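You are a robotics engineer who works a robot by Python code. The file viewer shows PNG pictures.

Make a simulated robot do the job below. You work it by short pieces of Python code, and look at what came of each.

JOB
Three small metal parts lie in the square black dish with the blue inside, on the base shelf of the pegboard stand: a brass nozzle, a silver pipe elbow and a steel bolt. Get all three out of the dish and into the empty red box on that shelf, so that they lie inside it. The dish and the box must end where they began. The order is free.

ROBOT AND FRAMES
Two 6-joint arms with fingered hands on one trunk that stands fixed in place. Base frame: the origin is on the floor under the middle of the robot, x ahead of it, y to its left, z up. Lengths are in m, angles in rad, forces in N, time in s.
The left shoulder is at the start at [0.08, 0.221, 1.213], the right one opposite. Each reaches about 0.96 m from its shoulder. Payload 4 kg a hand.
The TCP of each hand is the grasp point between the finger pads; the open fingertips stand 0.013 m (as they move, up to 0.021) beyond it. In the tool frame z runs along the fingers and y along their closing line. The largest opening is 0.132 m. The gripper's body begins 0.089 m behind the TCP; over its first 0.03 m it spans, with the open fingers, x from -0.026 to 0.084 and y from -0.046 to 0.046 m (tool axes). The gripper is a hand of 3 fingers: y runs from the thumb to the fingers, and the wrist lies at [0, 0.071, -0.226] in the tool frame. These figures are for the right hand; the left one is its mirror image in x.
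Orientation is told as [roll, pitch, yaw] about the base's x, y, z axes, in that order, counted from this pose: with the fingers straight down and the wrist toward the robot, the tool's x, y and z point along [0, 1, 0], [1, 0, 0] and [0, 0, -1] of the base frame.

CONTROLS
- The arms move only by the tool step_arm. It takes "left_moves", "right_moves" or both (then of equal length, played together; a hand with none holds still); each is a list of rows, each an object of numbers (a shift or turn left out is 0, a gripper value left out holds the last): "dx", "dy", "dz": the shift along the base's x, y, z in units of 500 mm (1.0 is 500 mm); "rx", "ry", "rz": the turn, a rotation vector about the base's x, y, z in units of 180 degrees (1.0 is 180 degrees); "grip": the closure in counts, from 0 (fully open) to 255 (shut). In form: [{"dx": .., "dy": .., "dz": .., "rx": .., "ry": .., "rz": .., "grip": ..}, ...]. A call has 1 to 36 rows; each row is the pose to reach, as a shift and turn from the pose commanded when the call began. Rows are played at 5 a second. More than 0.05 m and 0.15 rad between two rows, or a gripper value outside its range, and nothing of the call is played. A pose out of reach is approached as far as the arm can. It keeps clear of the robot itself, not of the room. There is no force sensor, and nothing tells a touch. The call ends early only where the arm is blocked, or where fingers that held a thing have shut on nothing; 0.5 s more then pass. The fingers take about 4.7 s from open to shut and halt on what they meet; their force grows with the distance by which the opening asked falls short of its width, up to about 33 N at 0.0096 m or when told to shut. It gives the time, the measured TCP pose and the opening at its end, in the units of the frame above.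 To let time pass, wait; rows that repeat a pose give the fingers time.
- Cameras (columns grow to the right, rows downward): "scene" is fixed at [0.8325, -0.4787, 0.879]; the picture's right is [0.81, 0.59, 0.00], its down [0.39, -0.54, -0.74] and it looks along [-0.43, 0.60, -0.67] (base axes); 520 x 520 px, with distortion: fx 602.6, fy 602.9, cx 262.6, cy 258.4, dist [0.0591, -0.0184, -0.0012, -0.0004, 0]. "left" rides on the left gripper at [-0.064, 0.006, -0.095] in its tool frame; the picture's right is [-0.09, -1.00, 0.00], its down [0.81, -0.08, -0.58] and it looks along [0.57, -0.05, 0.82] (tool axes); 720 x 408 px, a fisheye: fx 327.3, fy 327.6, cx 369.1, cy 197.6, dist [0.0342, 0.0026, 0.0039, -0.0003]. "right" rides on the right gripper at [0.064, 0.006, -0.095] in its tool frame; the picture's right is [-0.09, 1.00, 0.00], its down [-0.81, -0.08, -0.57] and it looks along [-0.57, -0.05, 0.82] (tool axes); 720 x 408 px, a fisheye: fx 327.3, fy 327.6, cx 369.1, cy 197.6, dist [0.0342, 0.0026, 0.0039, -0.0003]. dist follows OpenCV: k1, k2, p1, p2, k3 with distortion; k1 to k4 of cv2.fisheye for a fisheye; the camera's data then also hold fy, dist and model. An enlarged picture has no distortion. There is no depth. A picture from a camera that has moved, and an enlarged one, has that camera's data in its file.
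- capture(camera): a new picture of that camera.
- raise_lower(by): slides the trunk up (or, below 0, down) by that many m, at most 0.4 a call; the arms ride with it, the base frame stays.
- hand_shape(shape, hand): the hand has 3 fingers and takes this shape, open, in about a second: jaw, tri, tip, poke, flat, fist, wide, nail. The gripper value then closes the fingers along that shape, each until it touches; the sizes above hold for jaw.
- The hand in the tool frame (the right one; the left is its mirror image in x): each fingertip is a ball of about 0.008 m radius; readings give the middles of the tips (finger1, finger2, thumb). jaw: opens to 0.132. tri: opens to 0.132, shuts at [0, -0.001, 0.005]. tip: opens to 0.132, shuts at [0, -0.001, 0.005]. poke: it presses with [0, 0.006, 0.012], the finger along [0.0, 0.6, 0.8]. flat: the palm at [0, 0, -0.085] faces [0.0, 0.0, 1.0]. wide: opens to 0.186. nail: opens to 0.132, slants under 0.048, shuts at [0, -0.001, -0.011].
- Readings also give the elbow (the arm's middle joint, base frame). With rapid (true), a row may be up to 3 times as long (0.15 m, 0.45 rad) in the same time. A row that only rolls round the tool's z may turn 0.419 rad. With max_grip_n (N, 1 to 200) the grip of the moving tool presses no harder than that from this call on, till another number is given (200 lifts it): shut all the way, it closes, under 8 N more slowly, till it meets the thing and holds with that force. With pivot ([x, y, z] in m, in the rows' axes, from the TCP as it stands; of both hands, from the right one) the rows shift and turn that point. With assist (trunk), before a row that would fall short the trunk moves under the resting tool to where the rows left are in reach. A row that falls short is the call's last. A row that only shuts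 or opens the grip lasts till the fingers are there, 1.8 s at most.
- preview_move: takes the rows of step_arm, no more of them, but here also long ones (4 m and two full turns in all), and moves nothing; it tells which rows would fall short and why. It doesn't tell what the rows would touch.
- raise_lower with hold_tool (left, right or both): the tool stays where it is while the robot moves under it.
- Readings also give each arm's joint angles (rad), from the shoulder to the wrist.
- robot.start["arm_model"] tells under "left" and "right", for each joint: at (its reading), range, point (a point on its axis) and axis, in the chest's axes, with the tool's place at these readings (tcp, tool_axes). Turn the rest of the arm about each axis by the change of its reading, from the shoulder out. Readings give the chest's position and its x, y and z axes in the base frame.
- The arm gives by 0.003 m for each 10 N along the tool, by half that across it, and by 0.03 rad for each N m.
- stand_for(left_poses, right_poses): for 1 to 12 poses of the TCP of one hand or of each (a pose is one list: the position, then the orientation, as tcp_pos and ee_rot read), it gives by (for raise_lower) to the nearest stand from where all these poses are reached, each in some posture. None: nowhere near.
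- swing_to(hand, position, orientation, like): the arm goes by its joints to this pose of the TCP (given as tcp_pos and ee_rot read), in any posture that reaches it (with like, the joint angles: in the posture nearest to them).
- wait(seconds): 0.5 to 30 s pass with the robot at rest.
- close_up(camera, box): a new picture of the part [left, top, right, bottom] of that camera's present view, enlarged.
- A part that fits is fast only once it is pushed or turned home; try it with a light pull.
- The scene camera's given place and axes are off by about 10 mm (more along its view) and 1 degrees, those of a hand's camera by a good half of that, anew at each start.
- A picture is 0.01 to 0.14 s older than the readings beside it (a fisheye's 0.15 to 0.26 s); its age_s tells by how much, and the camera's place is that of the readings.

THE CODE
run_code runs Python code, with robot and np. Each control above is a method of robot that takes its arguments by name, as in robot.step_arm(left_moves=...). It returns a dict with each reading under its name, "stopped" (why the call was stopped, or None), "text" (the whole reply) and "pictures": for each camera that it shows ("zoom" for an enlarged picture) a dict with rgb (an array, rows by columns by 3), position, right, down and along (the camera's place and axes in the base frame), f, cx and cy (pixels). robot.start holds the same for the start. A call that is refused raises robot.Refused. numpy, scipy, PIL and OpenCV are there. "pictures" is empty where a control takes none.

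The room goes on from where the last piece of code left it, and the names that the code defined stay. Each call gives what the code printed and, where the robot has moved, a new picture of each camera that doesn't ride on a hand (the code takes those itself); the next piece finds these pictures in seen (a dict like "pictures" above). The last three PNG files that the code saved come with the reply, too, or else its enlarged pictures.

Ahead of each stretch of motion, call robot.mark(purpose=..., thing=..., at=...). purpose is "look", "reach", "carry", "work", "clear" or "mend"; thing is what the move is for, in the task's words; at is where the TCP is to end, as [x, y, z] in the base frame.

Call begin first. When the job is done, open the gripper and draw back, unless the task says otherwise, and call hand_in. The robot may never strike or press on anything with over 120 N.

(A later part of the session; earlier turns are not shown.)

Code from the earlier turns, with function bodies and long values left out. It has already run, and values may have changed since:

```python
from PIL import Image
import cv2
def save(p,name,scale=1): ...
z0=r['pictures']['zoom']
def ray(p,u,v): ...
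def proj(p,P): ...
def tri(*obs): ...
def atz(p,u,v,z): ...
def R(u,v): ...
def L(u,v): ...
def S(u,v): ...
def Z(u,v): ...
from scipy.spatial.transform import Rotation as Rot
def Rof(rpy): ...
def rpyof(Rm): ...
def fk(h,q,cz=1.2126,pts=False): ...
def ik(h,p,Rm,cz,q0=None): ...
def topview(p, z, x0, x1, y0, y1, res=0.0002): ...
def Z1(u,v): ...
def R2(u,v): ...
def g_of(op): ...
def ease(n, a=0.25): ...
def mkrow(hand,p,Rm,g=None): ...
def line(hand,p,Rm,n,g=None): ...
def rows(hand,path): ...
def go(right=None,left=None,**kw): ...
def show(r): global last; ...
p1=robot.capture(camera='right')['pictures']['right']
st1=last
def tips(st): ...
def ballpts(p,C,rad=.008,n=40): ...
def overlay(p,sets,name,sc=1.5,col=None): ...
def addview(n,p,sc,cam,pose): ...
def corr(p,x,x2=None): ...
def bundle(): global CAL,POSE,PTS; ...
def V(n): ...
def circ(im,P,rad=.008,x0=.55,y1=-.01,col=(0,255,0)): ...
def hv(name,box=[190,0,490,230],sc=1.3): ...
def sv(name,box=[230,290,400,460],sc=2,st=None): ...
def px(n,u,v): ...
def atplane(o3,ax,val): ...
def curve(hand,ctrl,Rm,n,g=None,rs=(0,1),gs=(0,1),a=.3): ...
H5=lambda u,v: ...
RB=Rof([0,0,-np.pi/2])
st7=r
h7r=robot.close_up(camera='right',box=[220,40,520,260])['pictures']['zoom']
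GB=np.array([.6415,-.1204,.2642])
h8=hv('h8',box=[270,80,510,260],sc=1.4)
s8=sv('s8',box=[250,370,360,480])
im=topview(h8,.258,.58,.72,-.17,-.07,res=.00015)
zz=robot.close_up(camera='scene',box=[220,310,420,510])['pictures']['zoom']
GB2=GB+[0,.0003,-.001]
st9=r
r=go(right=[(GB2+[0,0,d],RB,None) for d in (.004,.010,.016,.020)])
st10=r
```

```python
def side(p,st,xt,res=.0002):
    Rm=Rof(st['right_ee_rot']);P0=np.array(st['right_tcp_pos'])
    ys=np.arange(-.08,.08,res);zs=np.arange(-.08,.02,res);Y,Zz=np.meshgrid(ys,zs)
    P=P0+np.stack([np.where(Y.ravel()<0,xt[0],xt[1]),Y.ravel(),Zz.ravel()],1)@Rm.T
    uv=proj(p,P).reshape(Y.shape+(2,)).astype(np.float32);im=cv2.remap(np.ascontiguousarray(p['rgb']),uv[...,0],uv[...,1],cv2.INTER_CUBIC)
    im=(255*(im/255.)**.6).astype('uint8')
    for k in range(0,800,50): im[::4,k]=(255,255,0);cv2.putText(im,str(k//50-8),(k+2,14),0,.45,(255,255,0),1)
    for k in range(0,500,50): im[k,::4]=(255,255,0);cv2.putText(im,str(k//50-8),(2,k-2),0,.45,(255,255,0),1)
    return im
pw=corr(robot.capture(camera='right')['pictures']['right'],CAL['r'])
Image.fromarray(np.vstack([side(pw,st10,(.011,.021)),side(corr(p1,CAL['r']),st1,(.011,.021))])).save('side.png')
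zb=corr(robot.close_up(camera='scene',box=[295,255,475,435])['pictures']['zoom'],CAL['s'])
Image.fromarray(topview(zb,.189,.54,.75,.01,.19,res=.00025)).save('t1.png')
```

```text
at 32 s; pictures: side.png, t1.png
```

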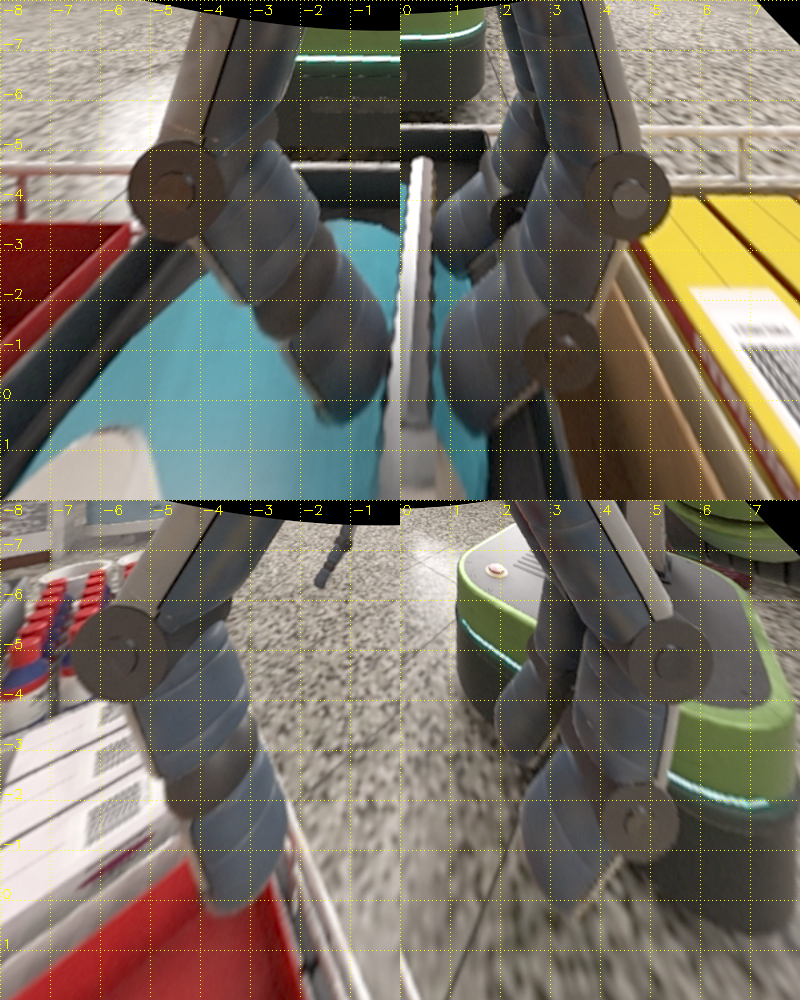

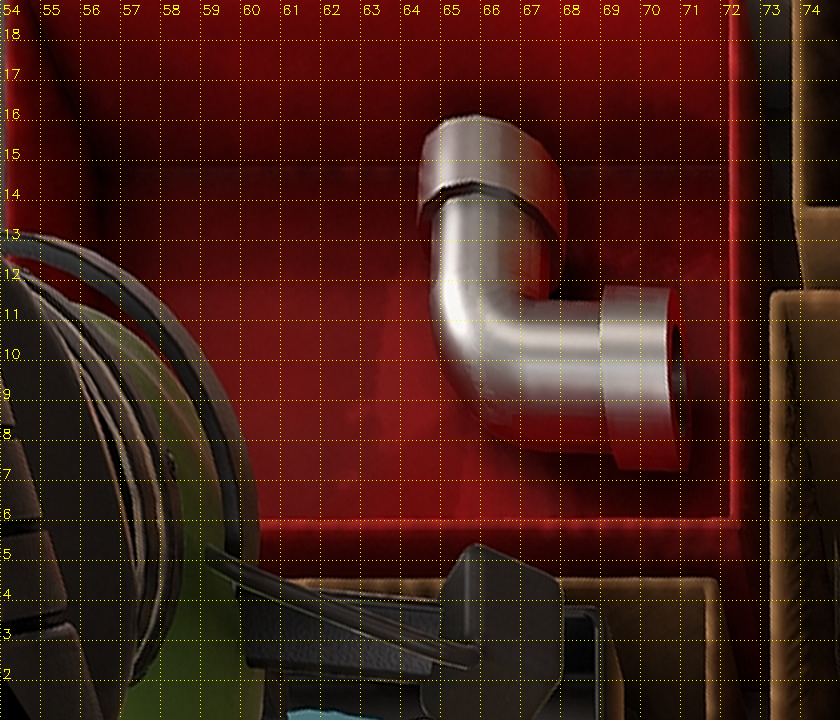

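```python
RB2=Rot.from_rotvec([.21,0,0]).as_matrix()@RB
PB=np.array([.602,.119,.1915])
robot.mark(purpose='carry',thing='steel bolt',at=PB.tolist())
pa=curve('right',[[.607,-.119,.312],[.602,-.04,.315],[.602,.115,.305],PB],RB2,17,rs=(.3,.85))
A=np.array([w[0] for w in pa]);d=np.linalg.norm(A[:,:2]+[.029,0]-[.677,-.08],axis=1);print(A,d.min())
assert d.min()>.038
pv=robot.preview_move(right_moves=rows('right',pa))['text'];print(pv)
if pv.startswith('every'):
    r=go(right=pa);st11=r;print(tips(r))
    h11=hv('h11',box=[130,0,590,330]);s11=sv('s11',box=[285,235,465,415])
```

```text
[[ 0.6393 -0.12    0.285 ]
 [ 0.6327 -0.1191  0.2905]
 [ 0.6222 -0.1152  0.2993]
 [ 0.6103 -0.1027  0.309 ]
 [ 0.6044 -0.0783  0.3135]
 [ 0.6031 -0.0491  0.3138]
 [ 0.6024 -0.0199  0.313 ]
 [ 0.6021  0.0093  0.3117]
 [ 0.602   0.0384  0.3099]
 [ 0.602   0.0667  0.3032]
 [ 0.602   0.0902  0.2861]
 [ 0.602   0.1056  0.2615]
 [ 0.602   0.1135  0.2369]
 [ 0.602   0.117   0.2172]
 [ 0.602   0.1184  0.2029]
 [ 0.602   0.1189  0.1944]
 [ 0.602   0.119   0.1915]] 0.04092326856089049
every row is in reach
right fingertips at the last pose, as now bent (base frame): [[0.613, 0.105, 0.184], [0.589, 0.107, 0.184], [0.601, 0.133, 0.192]]
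stopped: None t 35.9
  right_tcp_pos [0.6001, 0.1182, 0.1918]
  right_ee_rot [-0.002, 0.21, -1.572]
  right_opening 0.0132
  right_fingertips [[0.0123, 0.0151, 0.0057], [-0.0117, 0.0129, 0.0047], [-0.0005, -0.0137, 0.0033]]
  right_joint angles [-0.407, 0.614, 0.0, 0.681, 0.958, -1.086, 1.592]
  left_tcp_pos [0.485, 0.2567, 0.421]
  chest position [0.0016, 0.0008, 0.8133]
[[0.6124 0.1046 0.1831]
 [0.5884 0.1066 0.1845]
 [0.5996 0.1323 0.1914]]
at 36 s; pictures: scene, h11.png, s11.png
```

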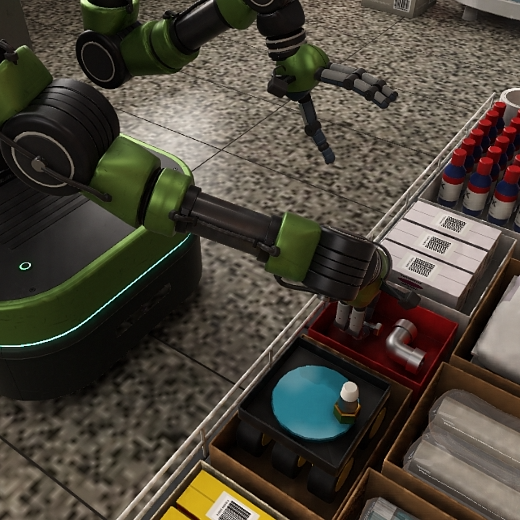

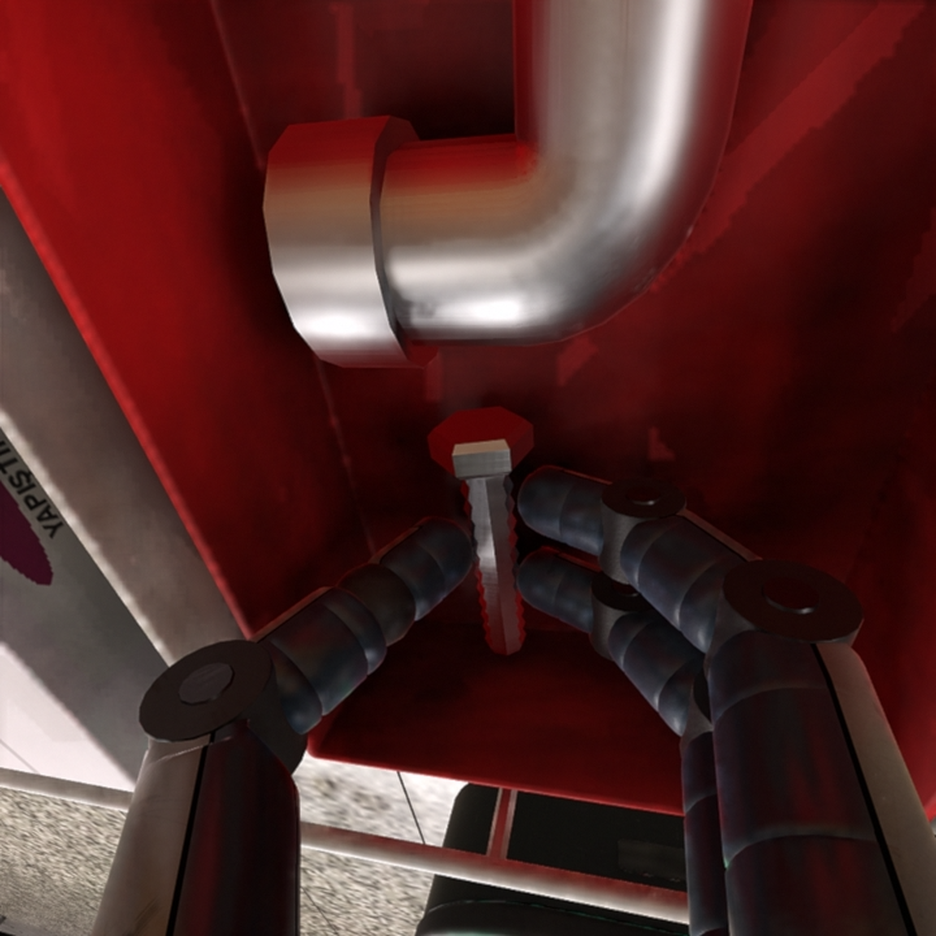

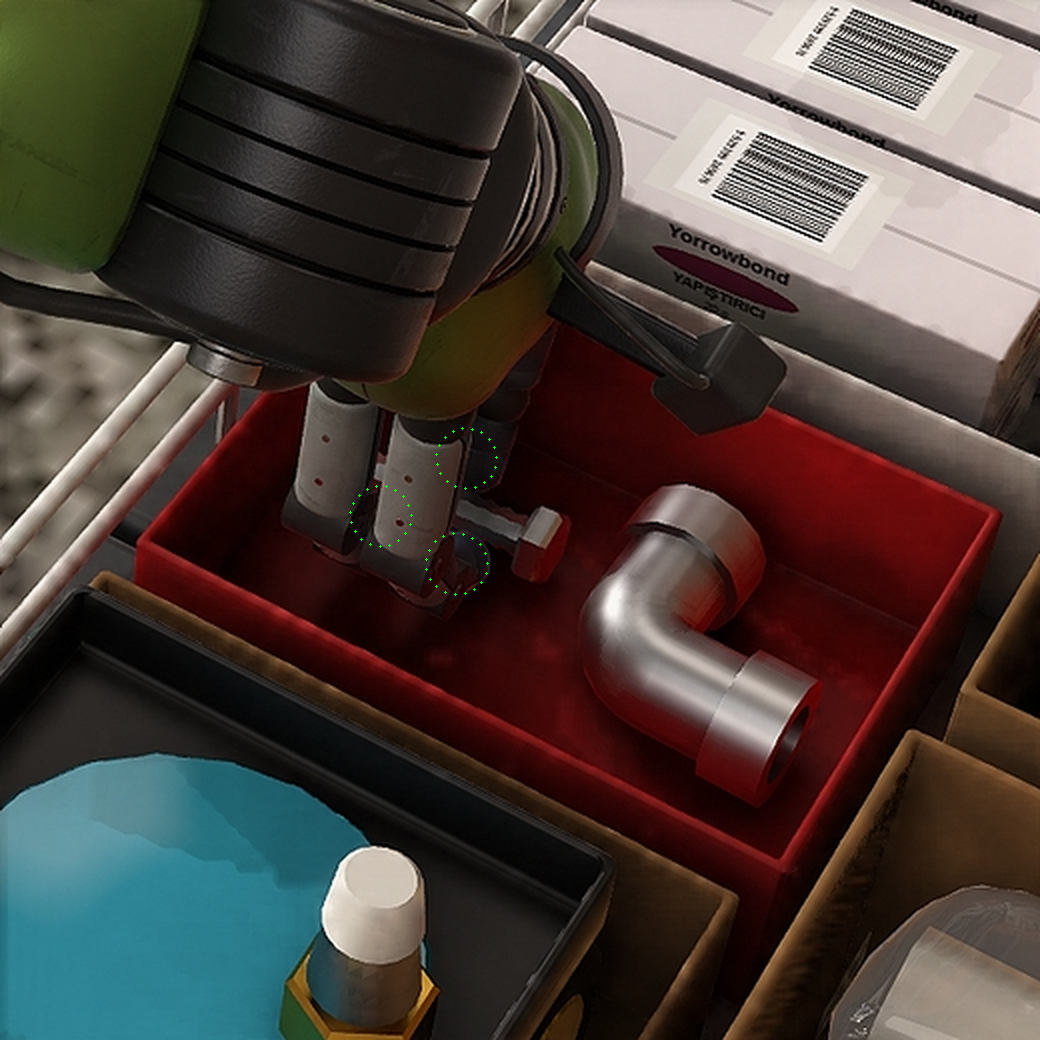

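```python
robot.mark(purpose='clear',thing='steel bolt',at=[.602,.11,.26])
r=go(right=[(PB,RB2,g_of(.027))]);st12=r;print(tips(r))
h12=hv('h12',box=[130,0,590,330]);s12=sv('s12',box=[285,235,465,415])
Image.fromarray((255*(topview(h12,.18,.54,.75,.01,.19,res=.00025)/255.)**.6).astype('uint8')).save('t1.png')
for th in (45,60,65,70,80,90):
    Rn=Rot.from_rotvec([0,-np.radians(th),0]).as_matrix()@RB
    q,e=ik('right',np.array([.673,-.08,.287]),Rn,.8133,st10['right_joint angles']);print(th,q,round(e,4),fk('right',q,.8133,True)[2][[3,5,6]].ravel())
for th in (0,-8,-15):
    Rn=Rot.from_rotvec([0,-np.radians(th),0]).as_matrix()@RB
    q,e=ik('right',np.array([.61,.092,.198]),Rn,.8133,st10['right_joint angles']);print(th,q,round(e,4))
```

```text
stopped: None t 37.2
  right_tcp_pos [0.6001, 0.118, 0.192]
  right_ee_rot [-0.002, 0.21, -1.572]
  right_opening 0.027
  right_fingertips [[0.0112, 0.0211, 0.0042], [-0.0121, 0.0206, 0.0044], [0.0001, -0.0222, 0.0039]]
  right_joint angles [-0.405, 0.614, 0.0, 0.682, 0.956, -1.086, 1.593]
  left_tcp_pos [0.485, 0.2566, 0.421]
  chest position [0.0015, 0.0008, 0.8133]
[[0.6113 0.0982 0.1835]
 [0.588  0.0988 0.1834]
 [0.6002 0.1405 0.1928]]
45 [-0.1588  0.152   0.      1.5215  0.7372 -0.9558  1.2227] 0.0 [ 0.1737 -0.2052  0.4488  0.5135 -0.1507  0.4465  0.5514 -0.1057  0.4086]
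60 [-0.1728  0.063   0.      1.4947  0.9466 -0.6941  0.854 ] 0.0 [ 0.1412 -0.2095  0.4419  0.4776 -0.1507  0.3998  0.5241 -0.1057  0.373 ]
65 [-0.1768  0.0455  0.      1.4639  1.0764 -0.6188  0.6715] 0.0 [ 0.1347 -0.2104  0.4408  0.4686 -0.1507  0.3823  0.5172 -0.1057  0.3597]
70 [-0.1802  0.0351  0.      1.4222  1.2487 -0.5593  0.4465] 0.0 [ 0.1309 -0.2109  0.4403  0.461  -0.1507  0.3641  0.5114 -0.1057  0.3458]
80 [-0.1849  0.0377  0.      1.3041  1.701  -0.5204 -0.1127] 0.0 [ 0.1318 -0.2105  0.4404  0.4509 -0.1507  0.3261  0.5037 -0.1057  0.3168]
90 [-0.1866  0.0764  0.      1.1342  2.1301 -0.6155 -0.6538] 0.0 [ 0.1459 -0.2077  0.4427  0.4474 -0.1507  0.287   0.501  -0.1057  0.287 ]
0 [-0.4277  0.6521  0.      0.6864  0.7076 -1.1208  1.7517] 0.0
-8 [-0.4073  0.8959  0.      0.2119  0.8069 -1.0606  1.635 ] 0.0036
-15 [-0.3942  0.9006  0.      0.2119  0.8213 -1.111   1.6789] 0.0198
at 37 s; pictures: scene, h12.png, s12.png, t1.png
```

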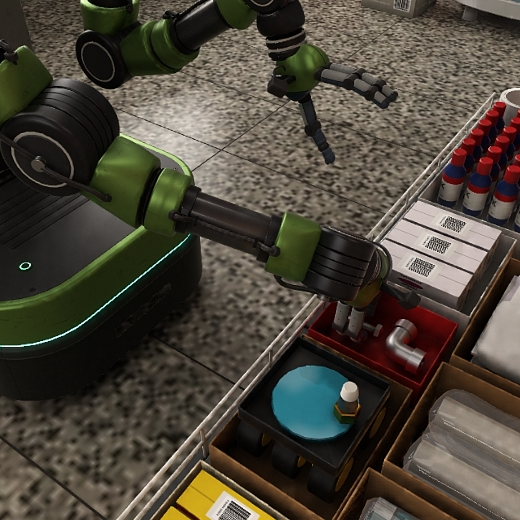

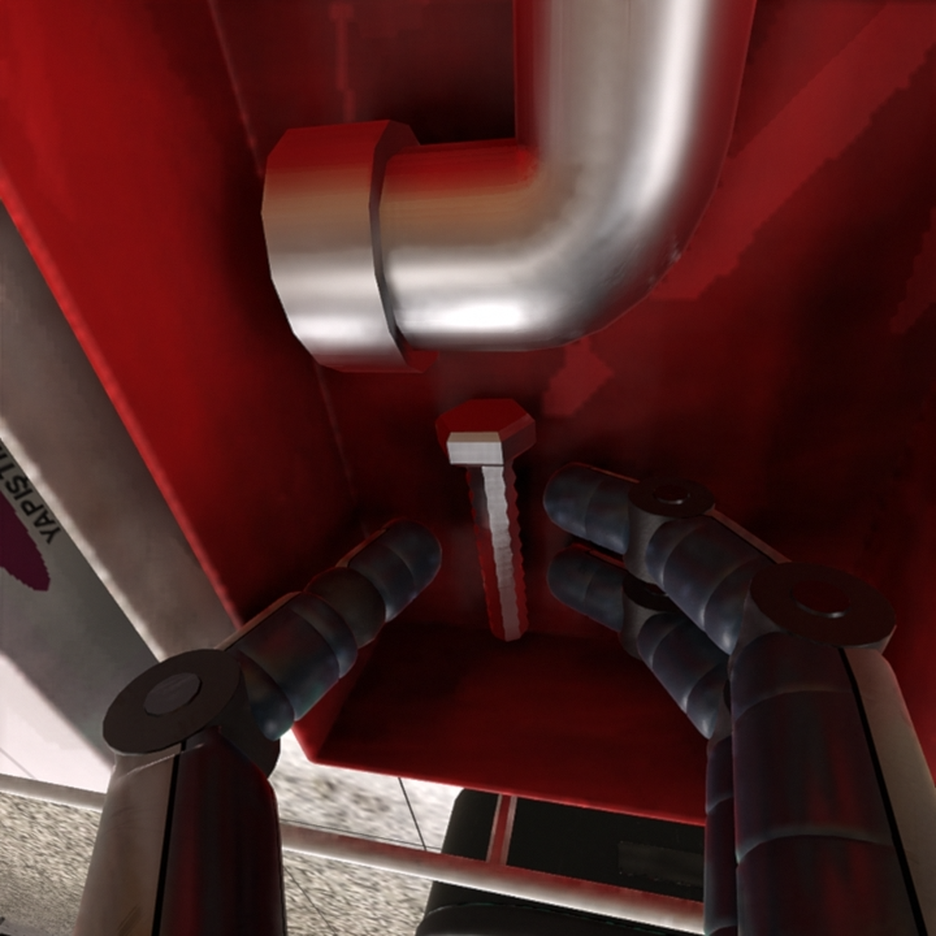

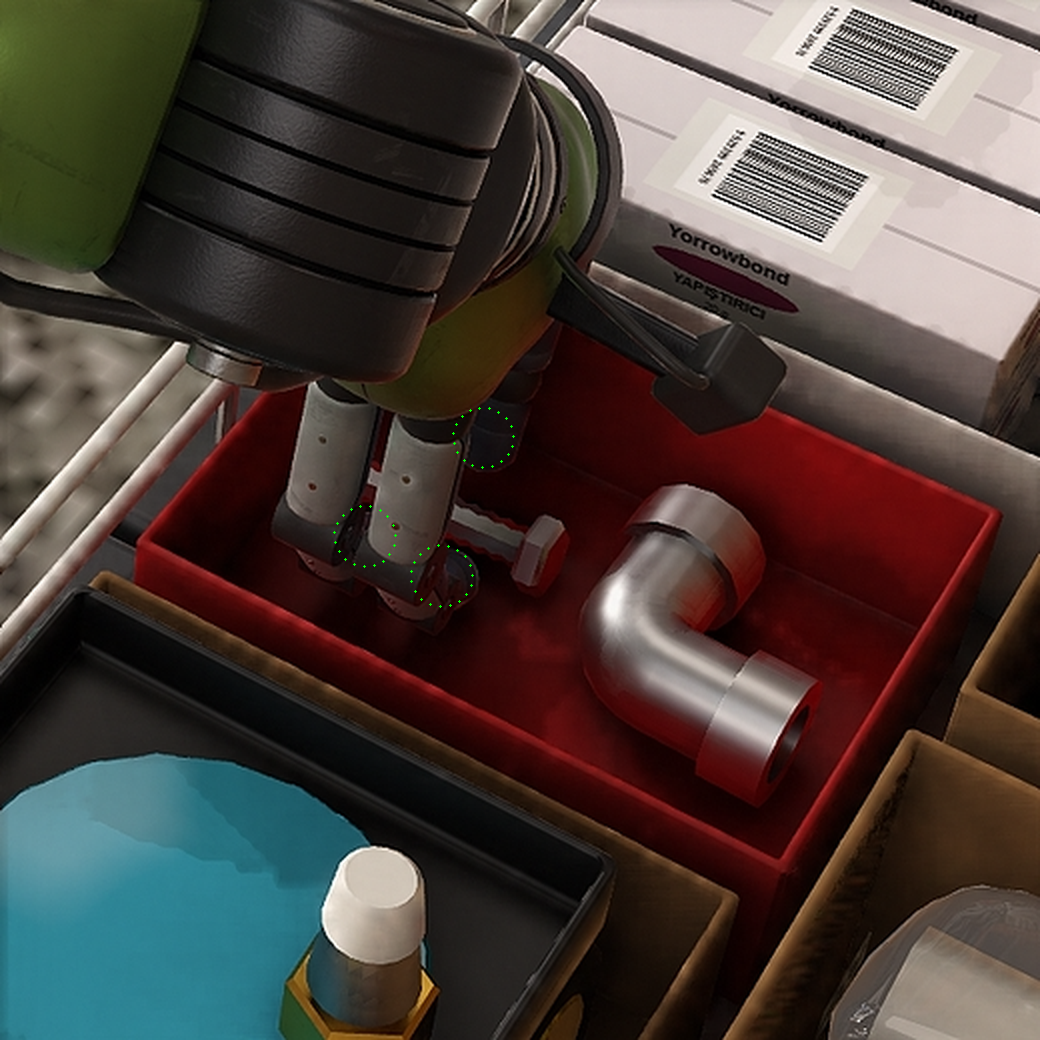

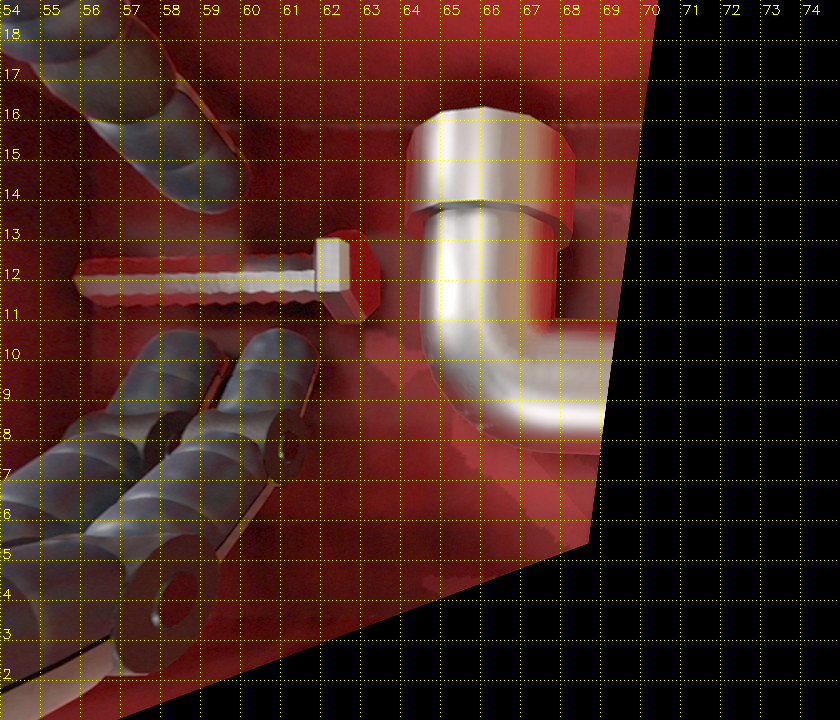

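```python
TH=np.radians(63);RN=Rot.from_rotvec([0,-TH,0]).as_matrix()@RB
GN=np.array([.6772,-.080,.2805])-.0045*RN[:,2]
robot.mark(purpose='reach',thing='brass nozzle',at=GN.tolist())
pa=curve('right',[[.602,.112,.29],[.605,.02,.335],GN-.075*RN[:,2],GN-.035*RN[:,2]],RN,19,g=g_of(.05),rs=(.17,.9),gs=(.15,.7),a=.25)
pv=robot.preview_move(right_moves=rows('right',pa))['text'];print(pv,GN)
if pv.startswith('every'):
    r=go(right=pa);st13=r;print(tips(r))
    h13=hv('h13',box=[220,20,520,260],sc=1.5);s13=sv('s13',box=[240,310,410,480])
    for n in ('hexb1','hexb0','hext1','hext0','noztop'): print(n,(proj(h13,PTS[n])[0]+.5)*1.5-.5)
```

```text
every row is in reach
right fingertips at the last pose, as now bent (base frame): [[0.651, -0.101, 0.307], [0.64, -0.101, 0.286], [0.645, -0.058, 0.297]] [ 0.6732 -0.08    0.2825]
stopped: None t 41.4
  right_tcp_pos [0.6414, -0.0796, 0.2991]
  right_ee_rot [1.095, -0.001, -1.567]
  right_opening 0.0486
  right_fingertips [[0.0123, 0.0332, 0.0062], [-0.0124, 0.0329, 0.005], [0.0002, -0.0337, 0.004]]
  right_joint angles [-0.188, -0.038, 0.0, 1.618, 0.955, -0.668, 0.831]
  left_tcp_pos [0.485, 0.2564, 0.4212]
  chest position [0.001, 0.0004, 0.8133]
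[[ 0.6527 -0.1127  0.3072]
 [ 0.6403 -0.1125  0.2858]
 [ 0.6449 -0.0459  0.2974]]
hexb1 [641.5844 709.5551]
hexb0 [603.289  784.4549]
hext1 [643.9957 658.9892]
hext0 [604.2526 736.0149]
noztop [522.741  517.6388]
at 41 s; pictures: scene, h13.png, s13.png
```

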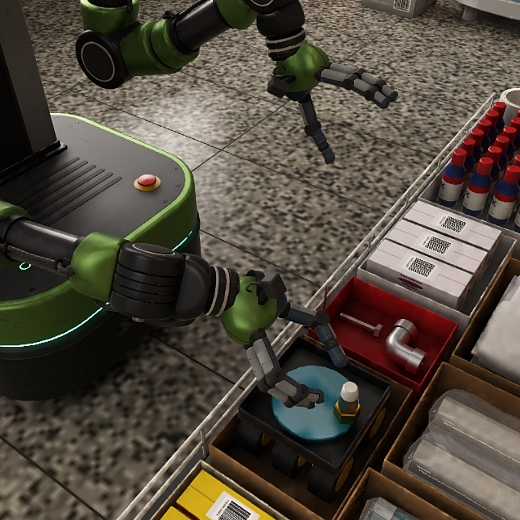

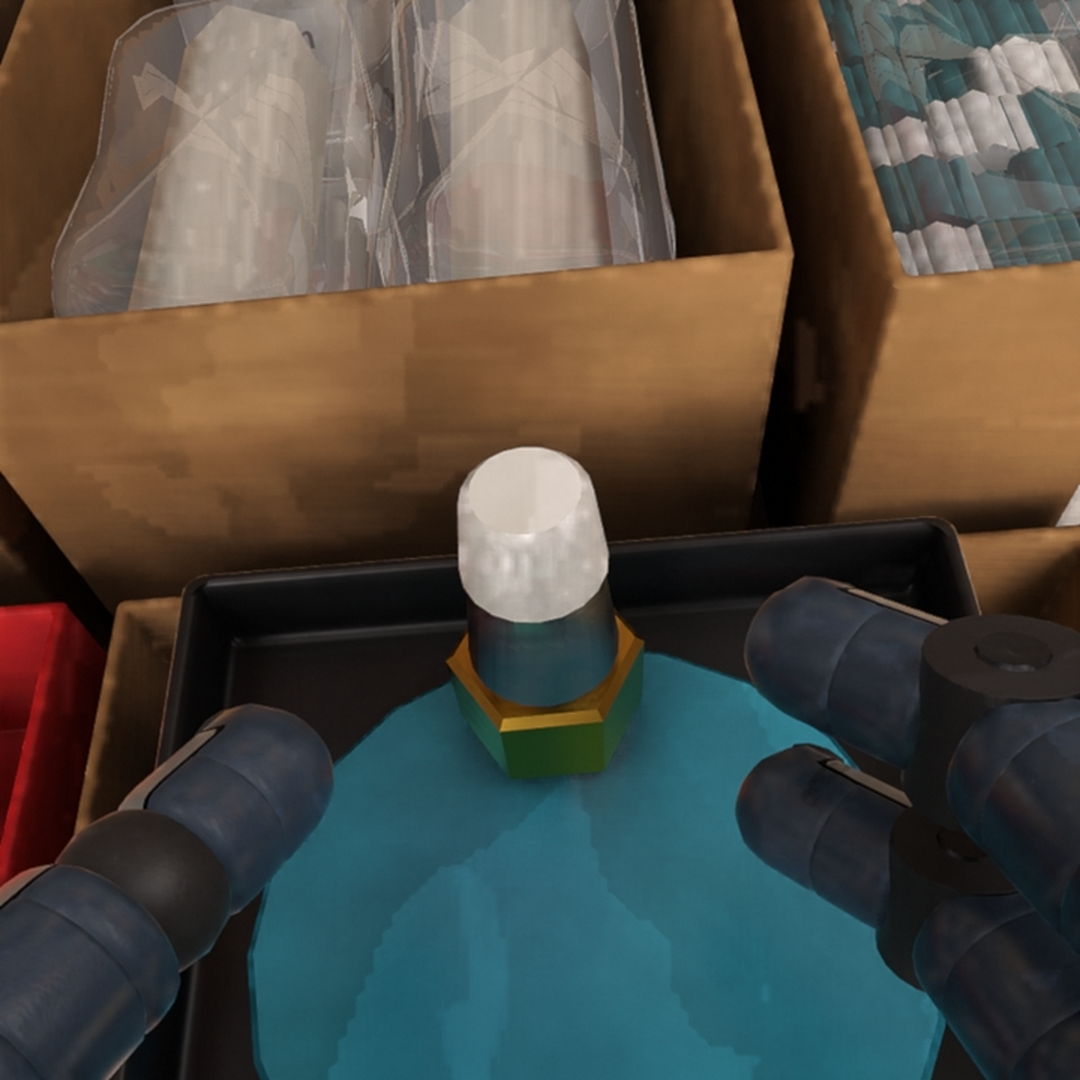

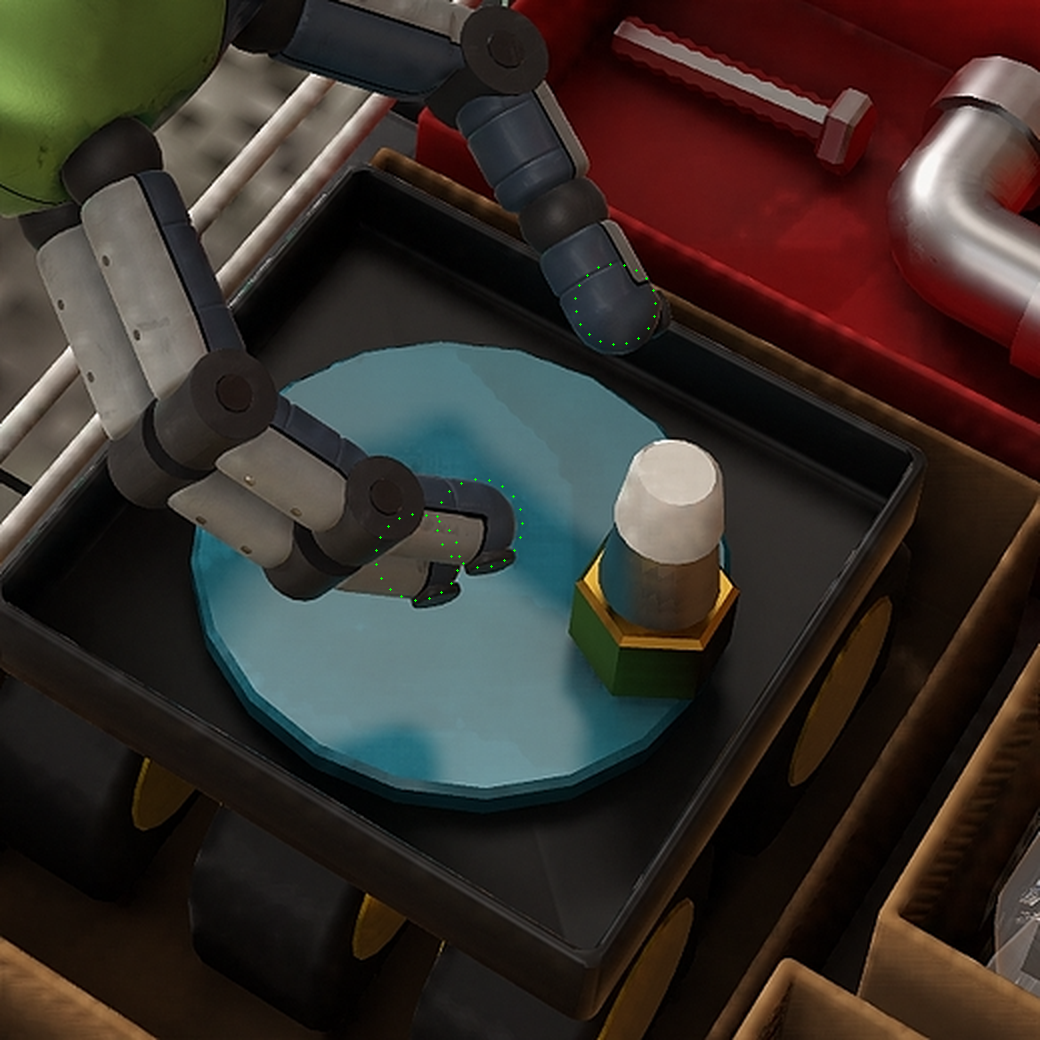

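```python
GN2=GN+[.0012,-.0002,-.0005]
r=go(right=line('right',GN2,RN,5)+[(GN2,RN,255)],max_grip_n=10);st14=r;print(tips(r))
h14=hv('h14',box=[220,20,520,260],sc=1.5);s14=sv('s14',box=[240,310,410,480])
```

```text
stopped: None t 44.7
  right_tcp_pos [0.6733, -0.08, 0.283]
  right_ee_rot [1.094, -0.003, -1.567]
  right_opening 0.0165
  right_fingertips [[0.0121, 0.0141, 0.0062], [-0.0121, 0.02, 0.0057], [-0.0001, -0.0158, 0.0048]]
  right_joint angles [-0.175, 0.056, 0.0, 1.468, 1.028, -0.649, 0.738]
  left_tcp_pos [0.485, 0.2565, 0.4211]
  chest position [0.001, 0.0004, 0.8133]
[[ 0.6844 -0.094   0.2909]
 [ 0.6729 -0.1     0.2697]
 [ 0.6775 -0.0642  0.2807]]
at 45 s; pictures: scene, h14.png, s14.png
```

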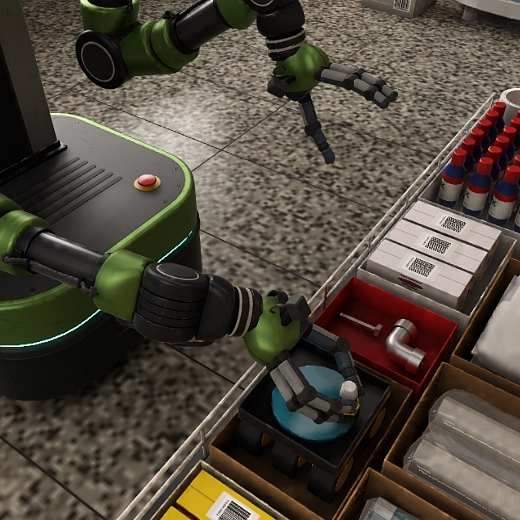

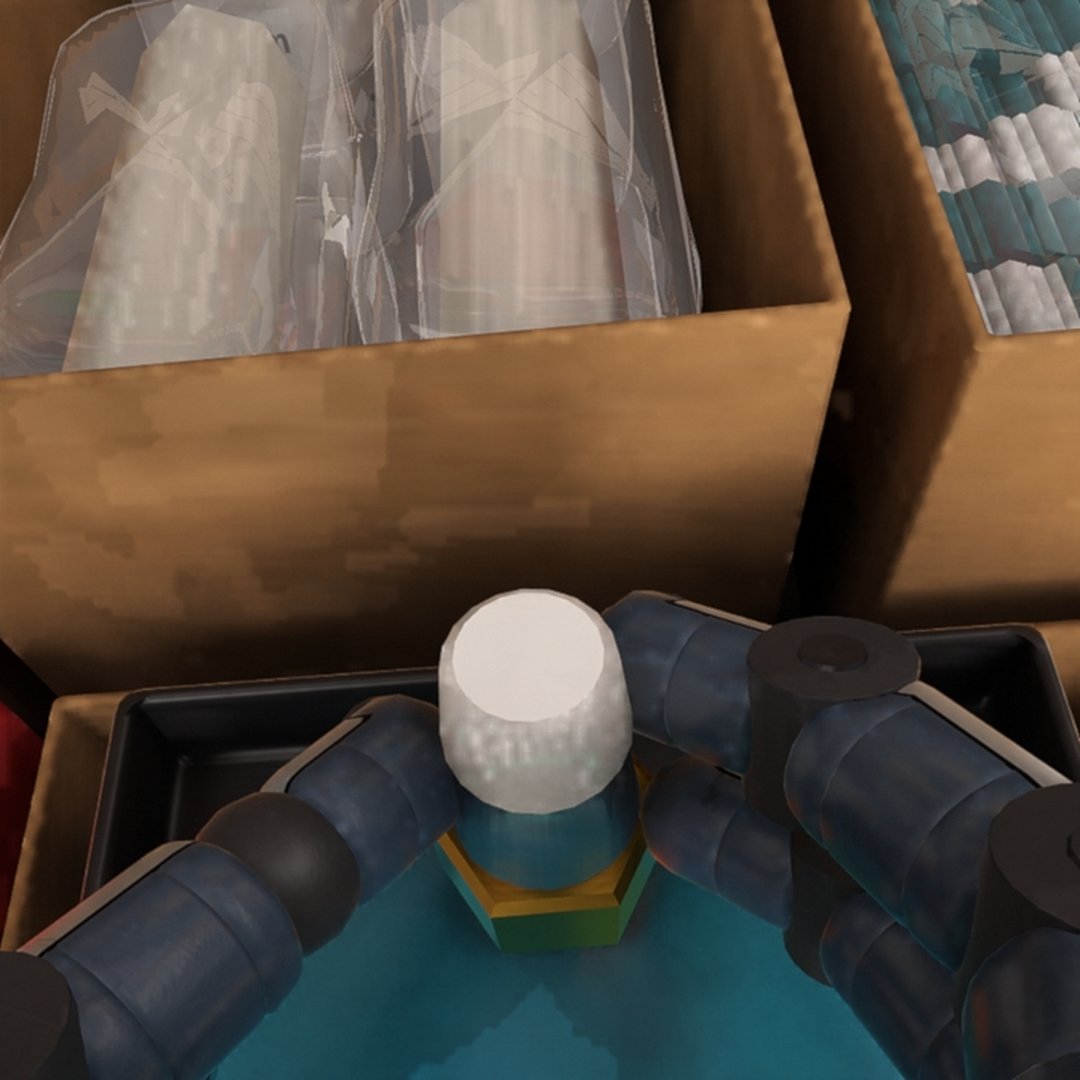

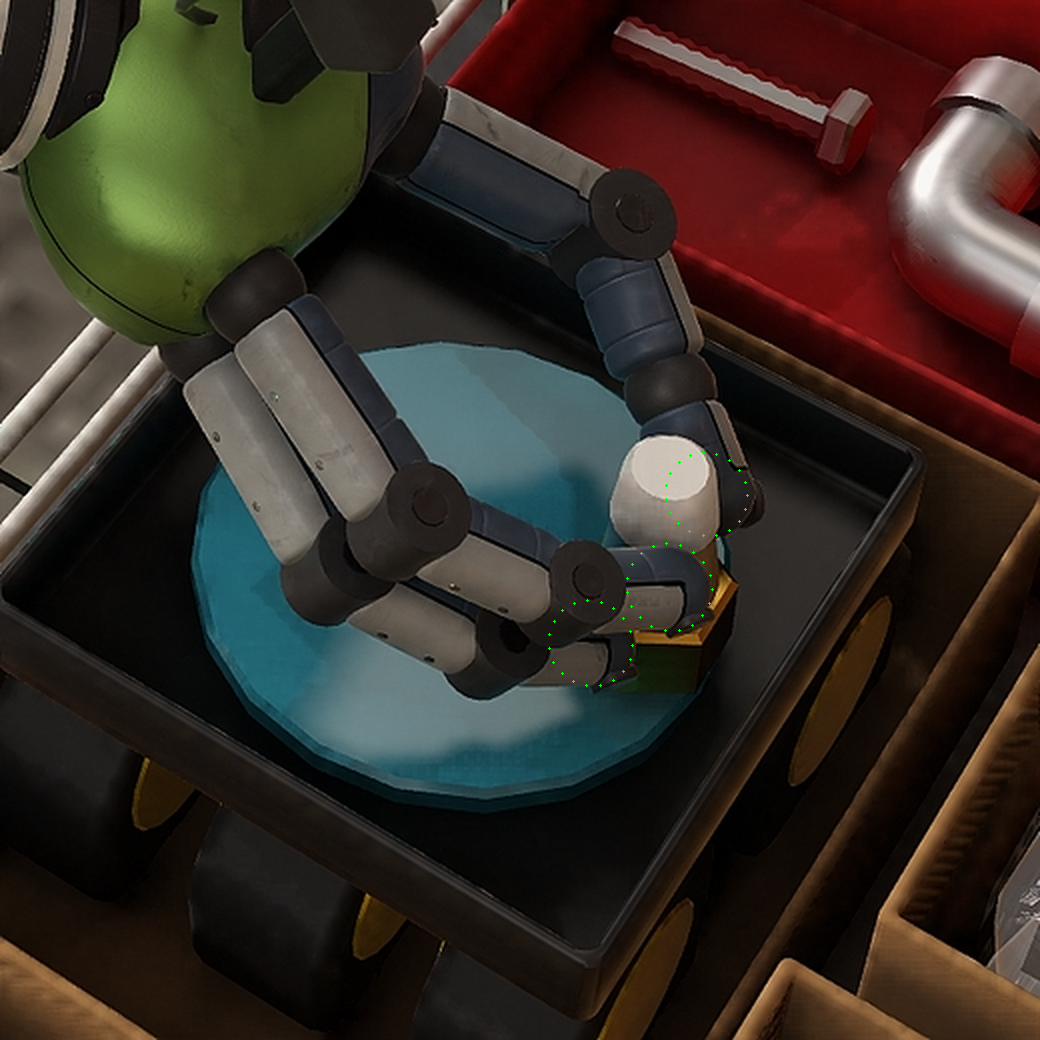

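```python
robot.mark(purpose='carry',thing='brass nozzle',at=[.602,.090,.205])
r=go(right=line('right',GN2+[-.004,0,.025],RN,4));st15=r;print(tips(r))
h15=hv('h15',box=[220,20,520,260],sc=1.5);s15=sv('s15',box=[240,310,410,480])
```

```text
stopped: None t 46.0
  right_tcp_pos [0.6692, -0.0805, 0.3066]
  right_ee_rot [1.094, -0.003, -1.567]
  right_opening 0.0159
  right_fingertips [[0.0122, 0.014, 0.0048], [-0.0121, 0.02, 0.0057], [-0.0001, -0.0158, 0.0048]]
  right_joint angles [-0.175, 0.037, 0.0, 1.559, 0.951, -0.689, 0.836]
  left_tcp_pos [0.485, 0.2565, 0.4211]
  chest position [0.0011, 0.0004, 0.8133]
[[ 0.6791 -0.0944  0.3153]
 [ 0.6688 -0.1005  0.2933]
 [ 0.6734 -0.0647  0.3043]]
at 46 s; pictures: scene, h15.png, s15.png
```

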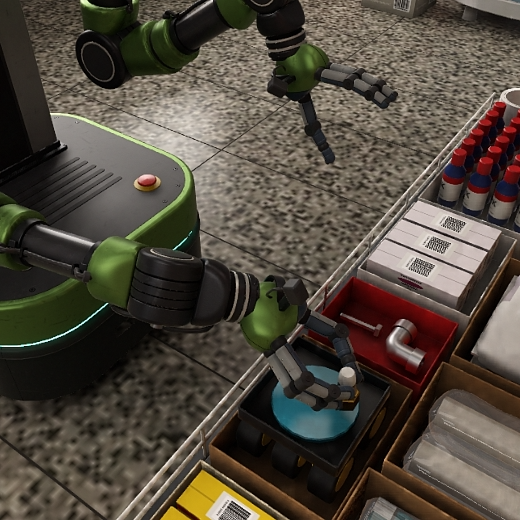

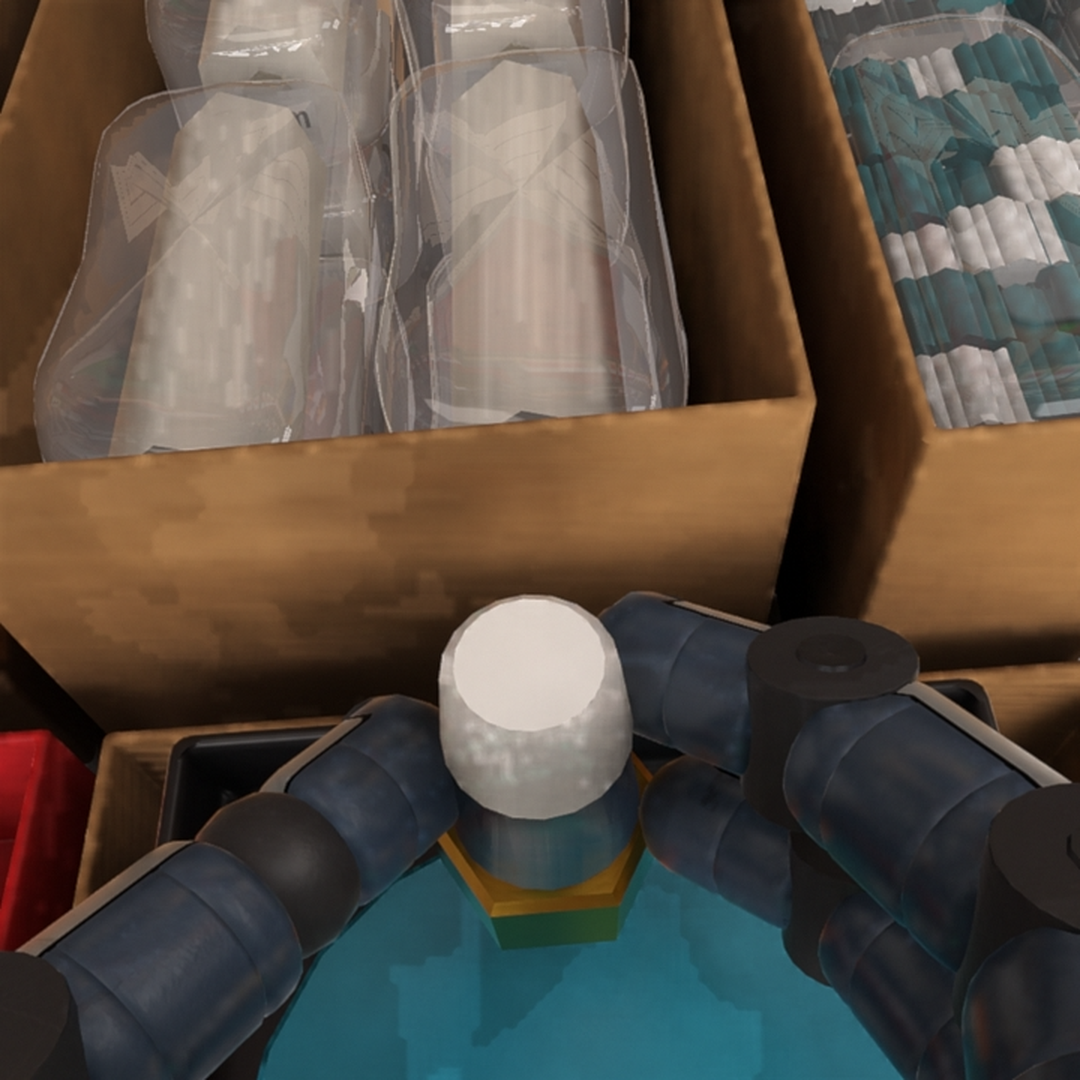

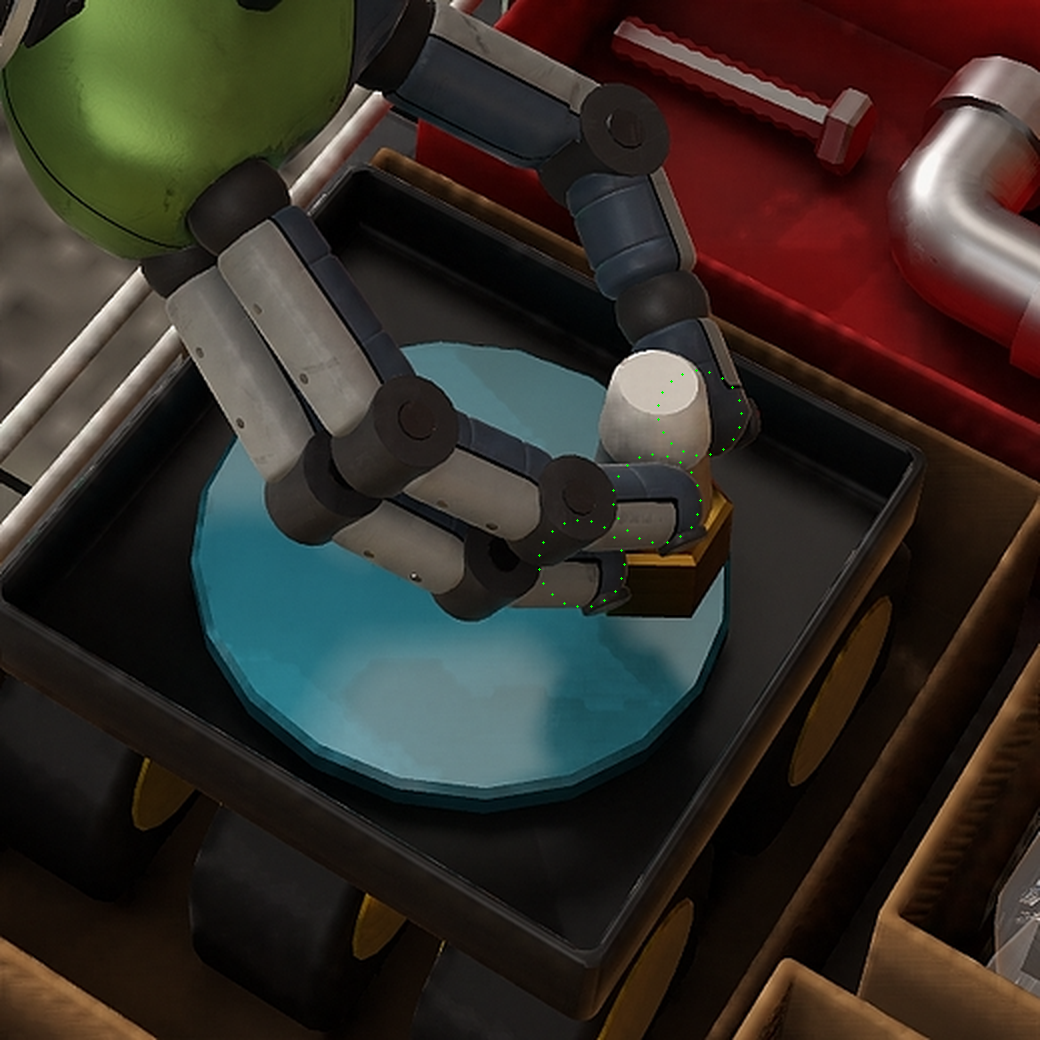

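```python
RP=Rot.from_rotvec([0,np.radians(4),0]).as_matrix()@RB
PN=np.array([.605,.091,.2035])
robot.mark(purpose='carry',thing='brass nozzle',at=PN.tolist())
pa=curve('right',[[.648,-.06,.33],[.612,.01,.33],[.605,.091,.31],PN],RP,20,rs=(.02,.75),a=.27)
print(ik('right',PN,RP,.8133,st10['right_joint angles']))
pv=robot.preview_move(right_moves=rows('right',pa))['text'];print(pv)
if pv.startswith('every'):
    r=go(right=pa);st16=r;print(tips(r))
    h16=hv('h16',box=[130,0,590,330]);s16=sv('s16',box=[285,235,465,415])
```

```text
(array([-0.4186,  0.6961,  0.    ,  0.6217,  0.7257, -1.1635,  1.7697]), 2.762810691657841e-08)
every row is in reach
right fingertips at the last pose, as now bent (base frame): [[0.616, 0.077, 0.198], [0.592, 0.071, 0.199], [0.604, 0.107, 0.2]]
stopped: None t 50.3
  right_tcp_pos [0.6044, 0.0907, 0.2035]
  right_ee_rot [-0.071, 0.002, -1.57]
  right_opening 0.017
  right_fingertips [[0.0122, 0.014, 0.0048], [-0.0121, 0.0204, 0.0052], [0.0007, -0.0173, 0.0046]]
  right_joint angles [-0.419, 0.688, 0.0, 0.644, 0.724, -1.173, 1.777]
  left_tcp_pos [0.485, 0.2567, 0.421]
  chest position [0.0016, 0.0008, 0.8133]
[[0.6162 0.0767 0.1978]
 [0.592  0.0703 0.1991]
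 [0.6048 0.108  0.1989]]
at 50 s; pictures: scene, h16.png, s16.png
```

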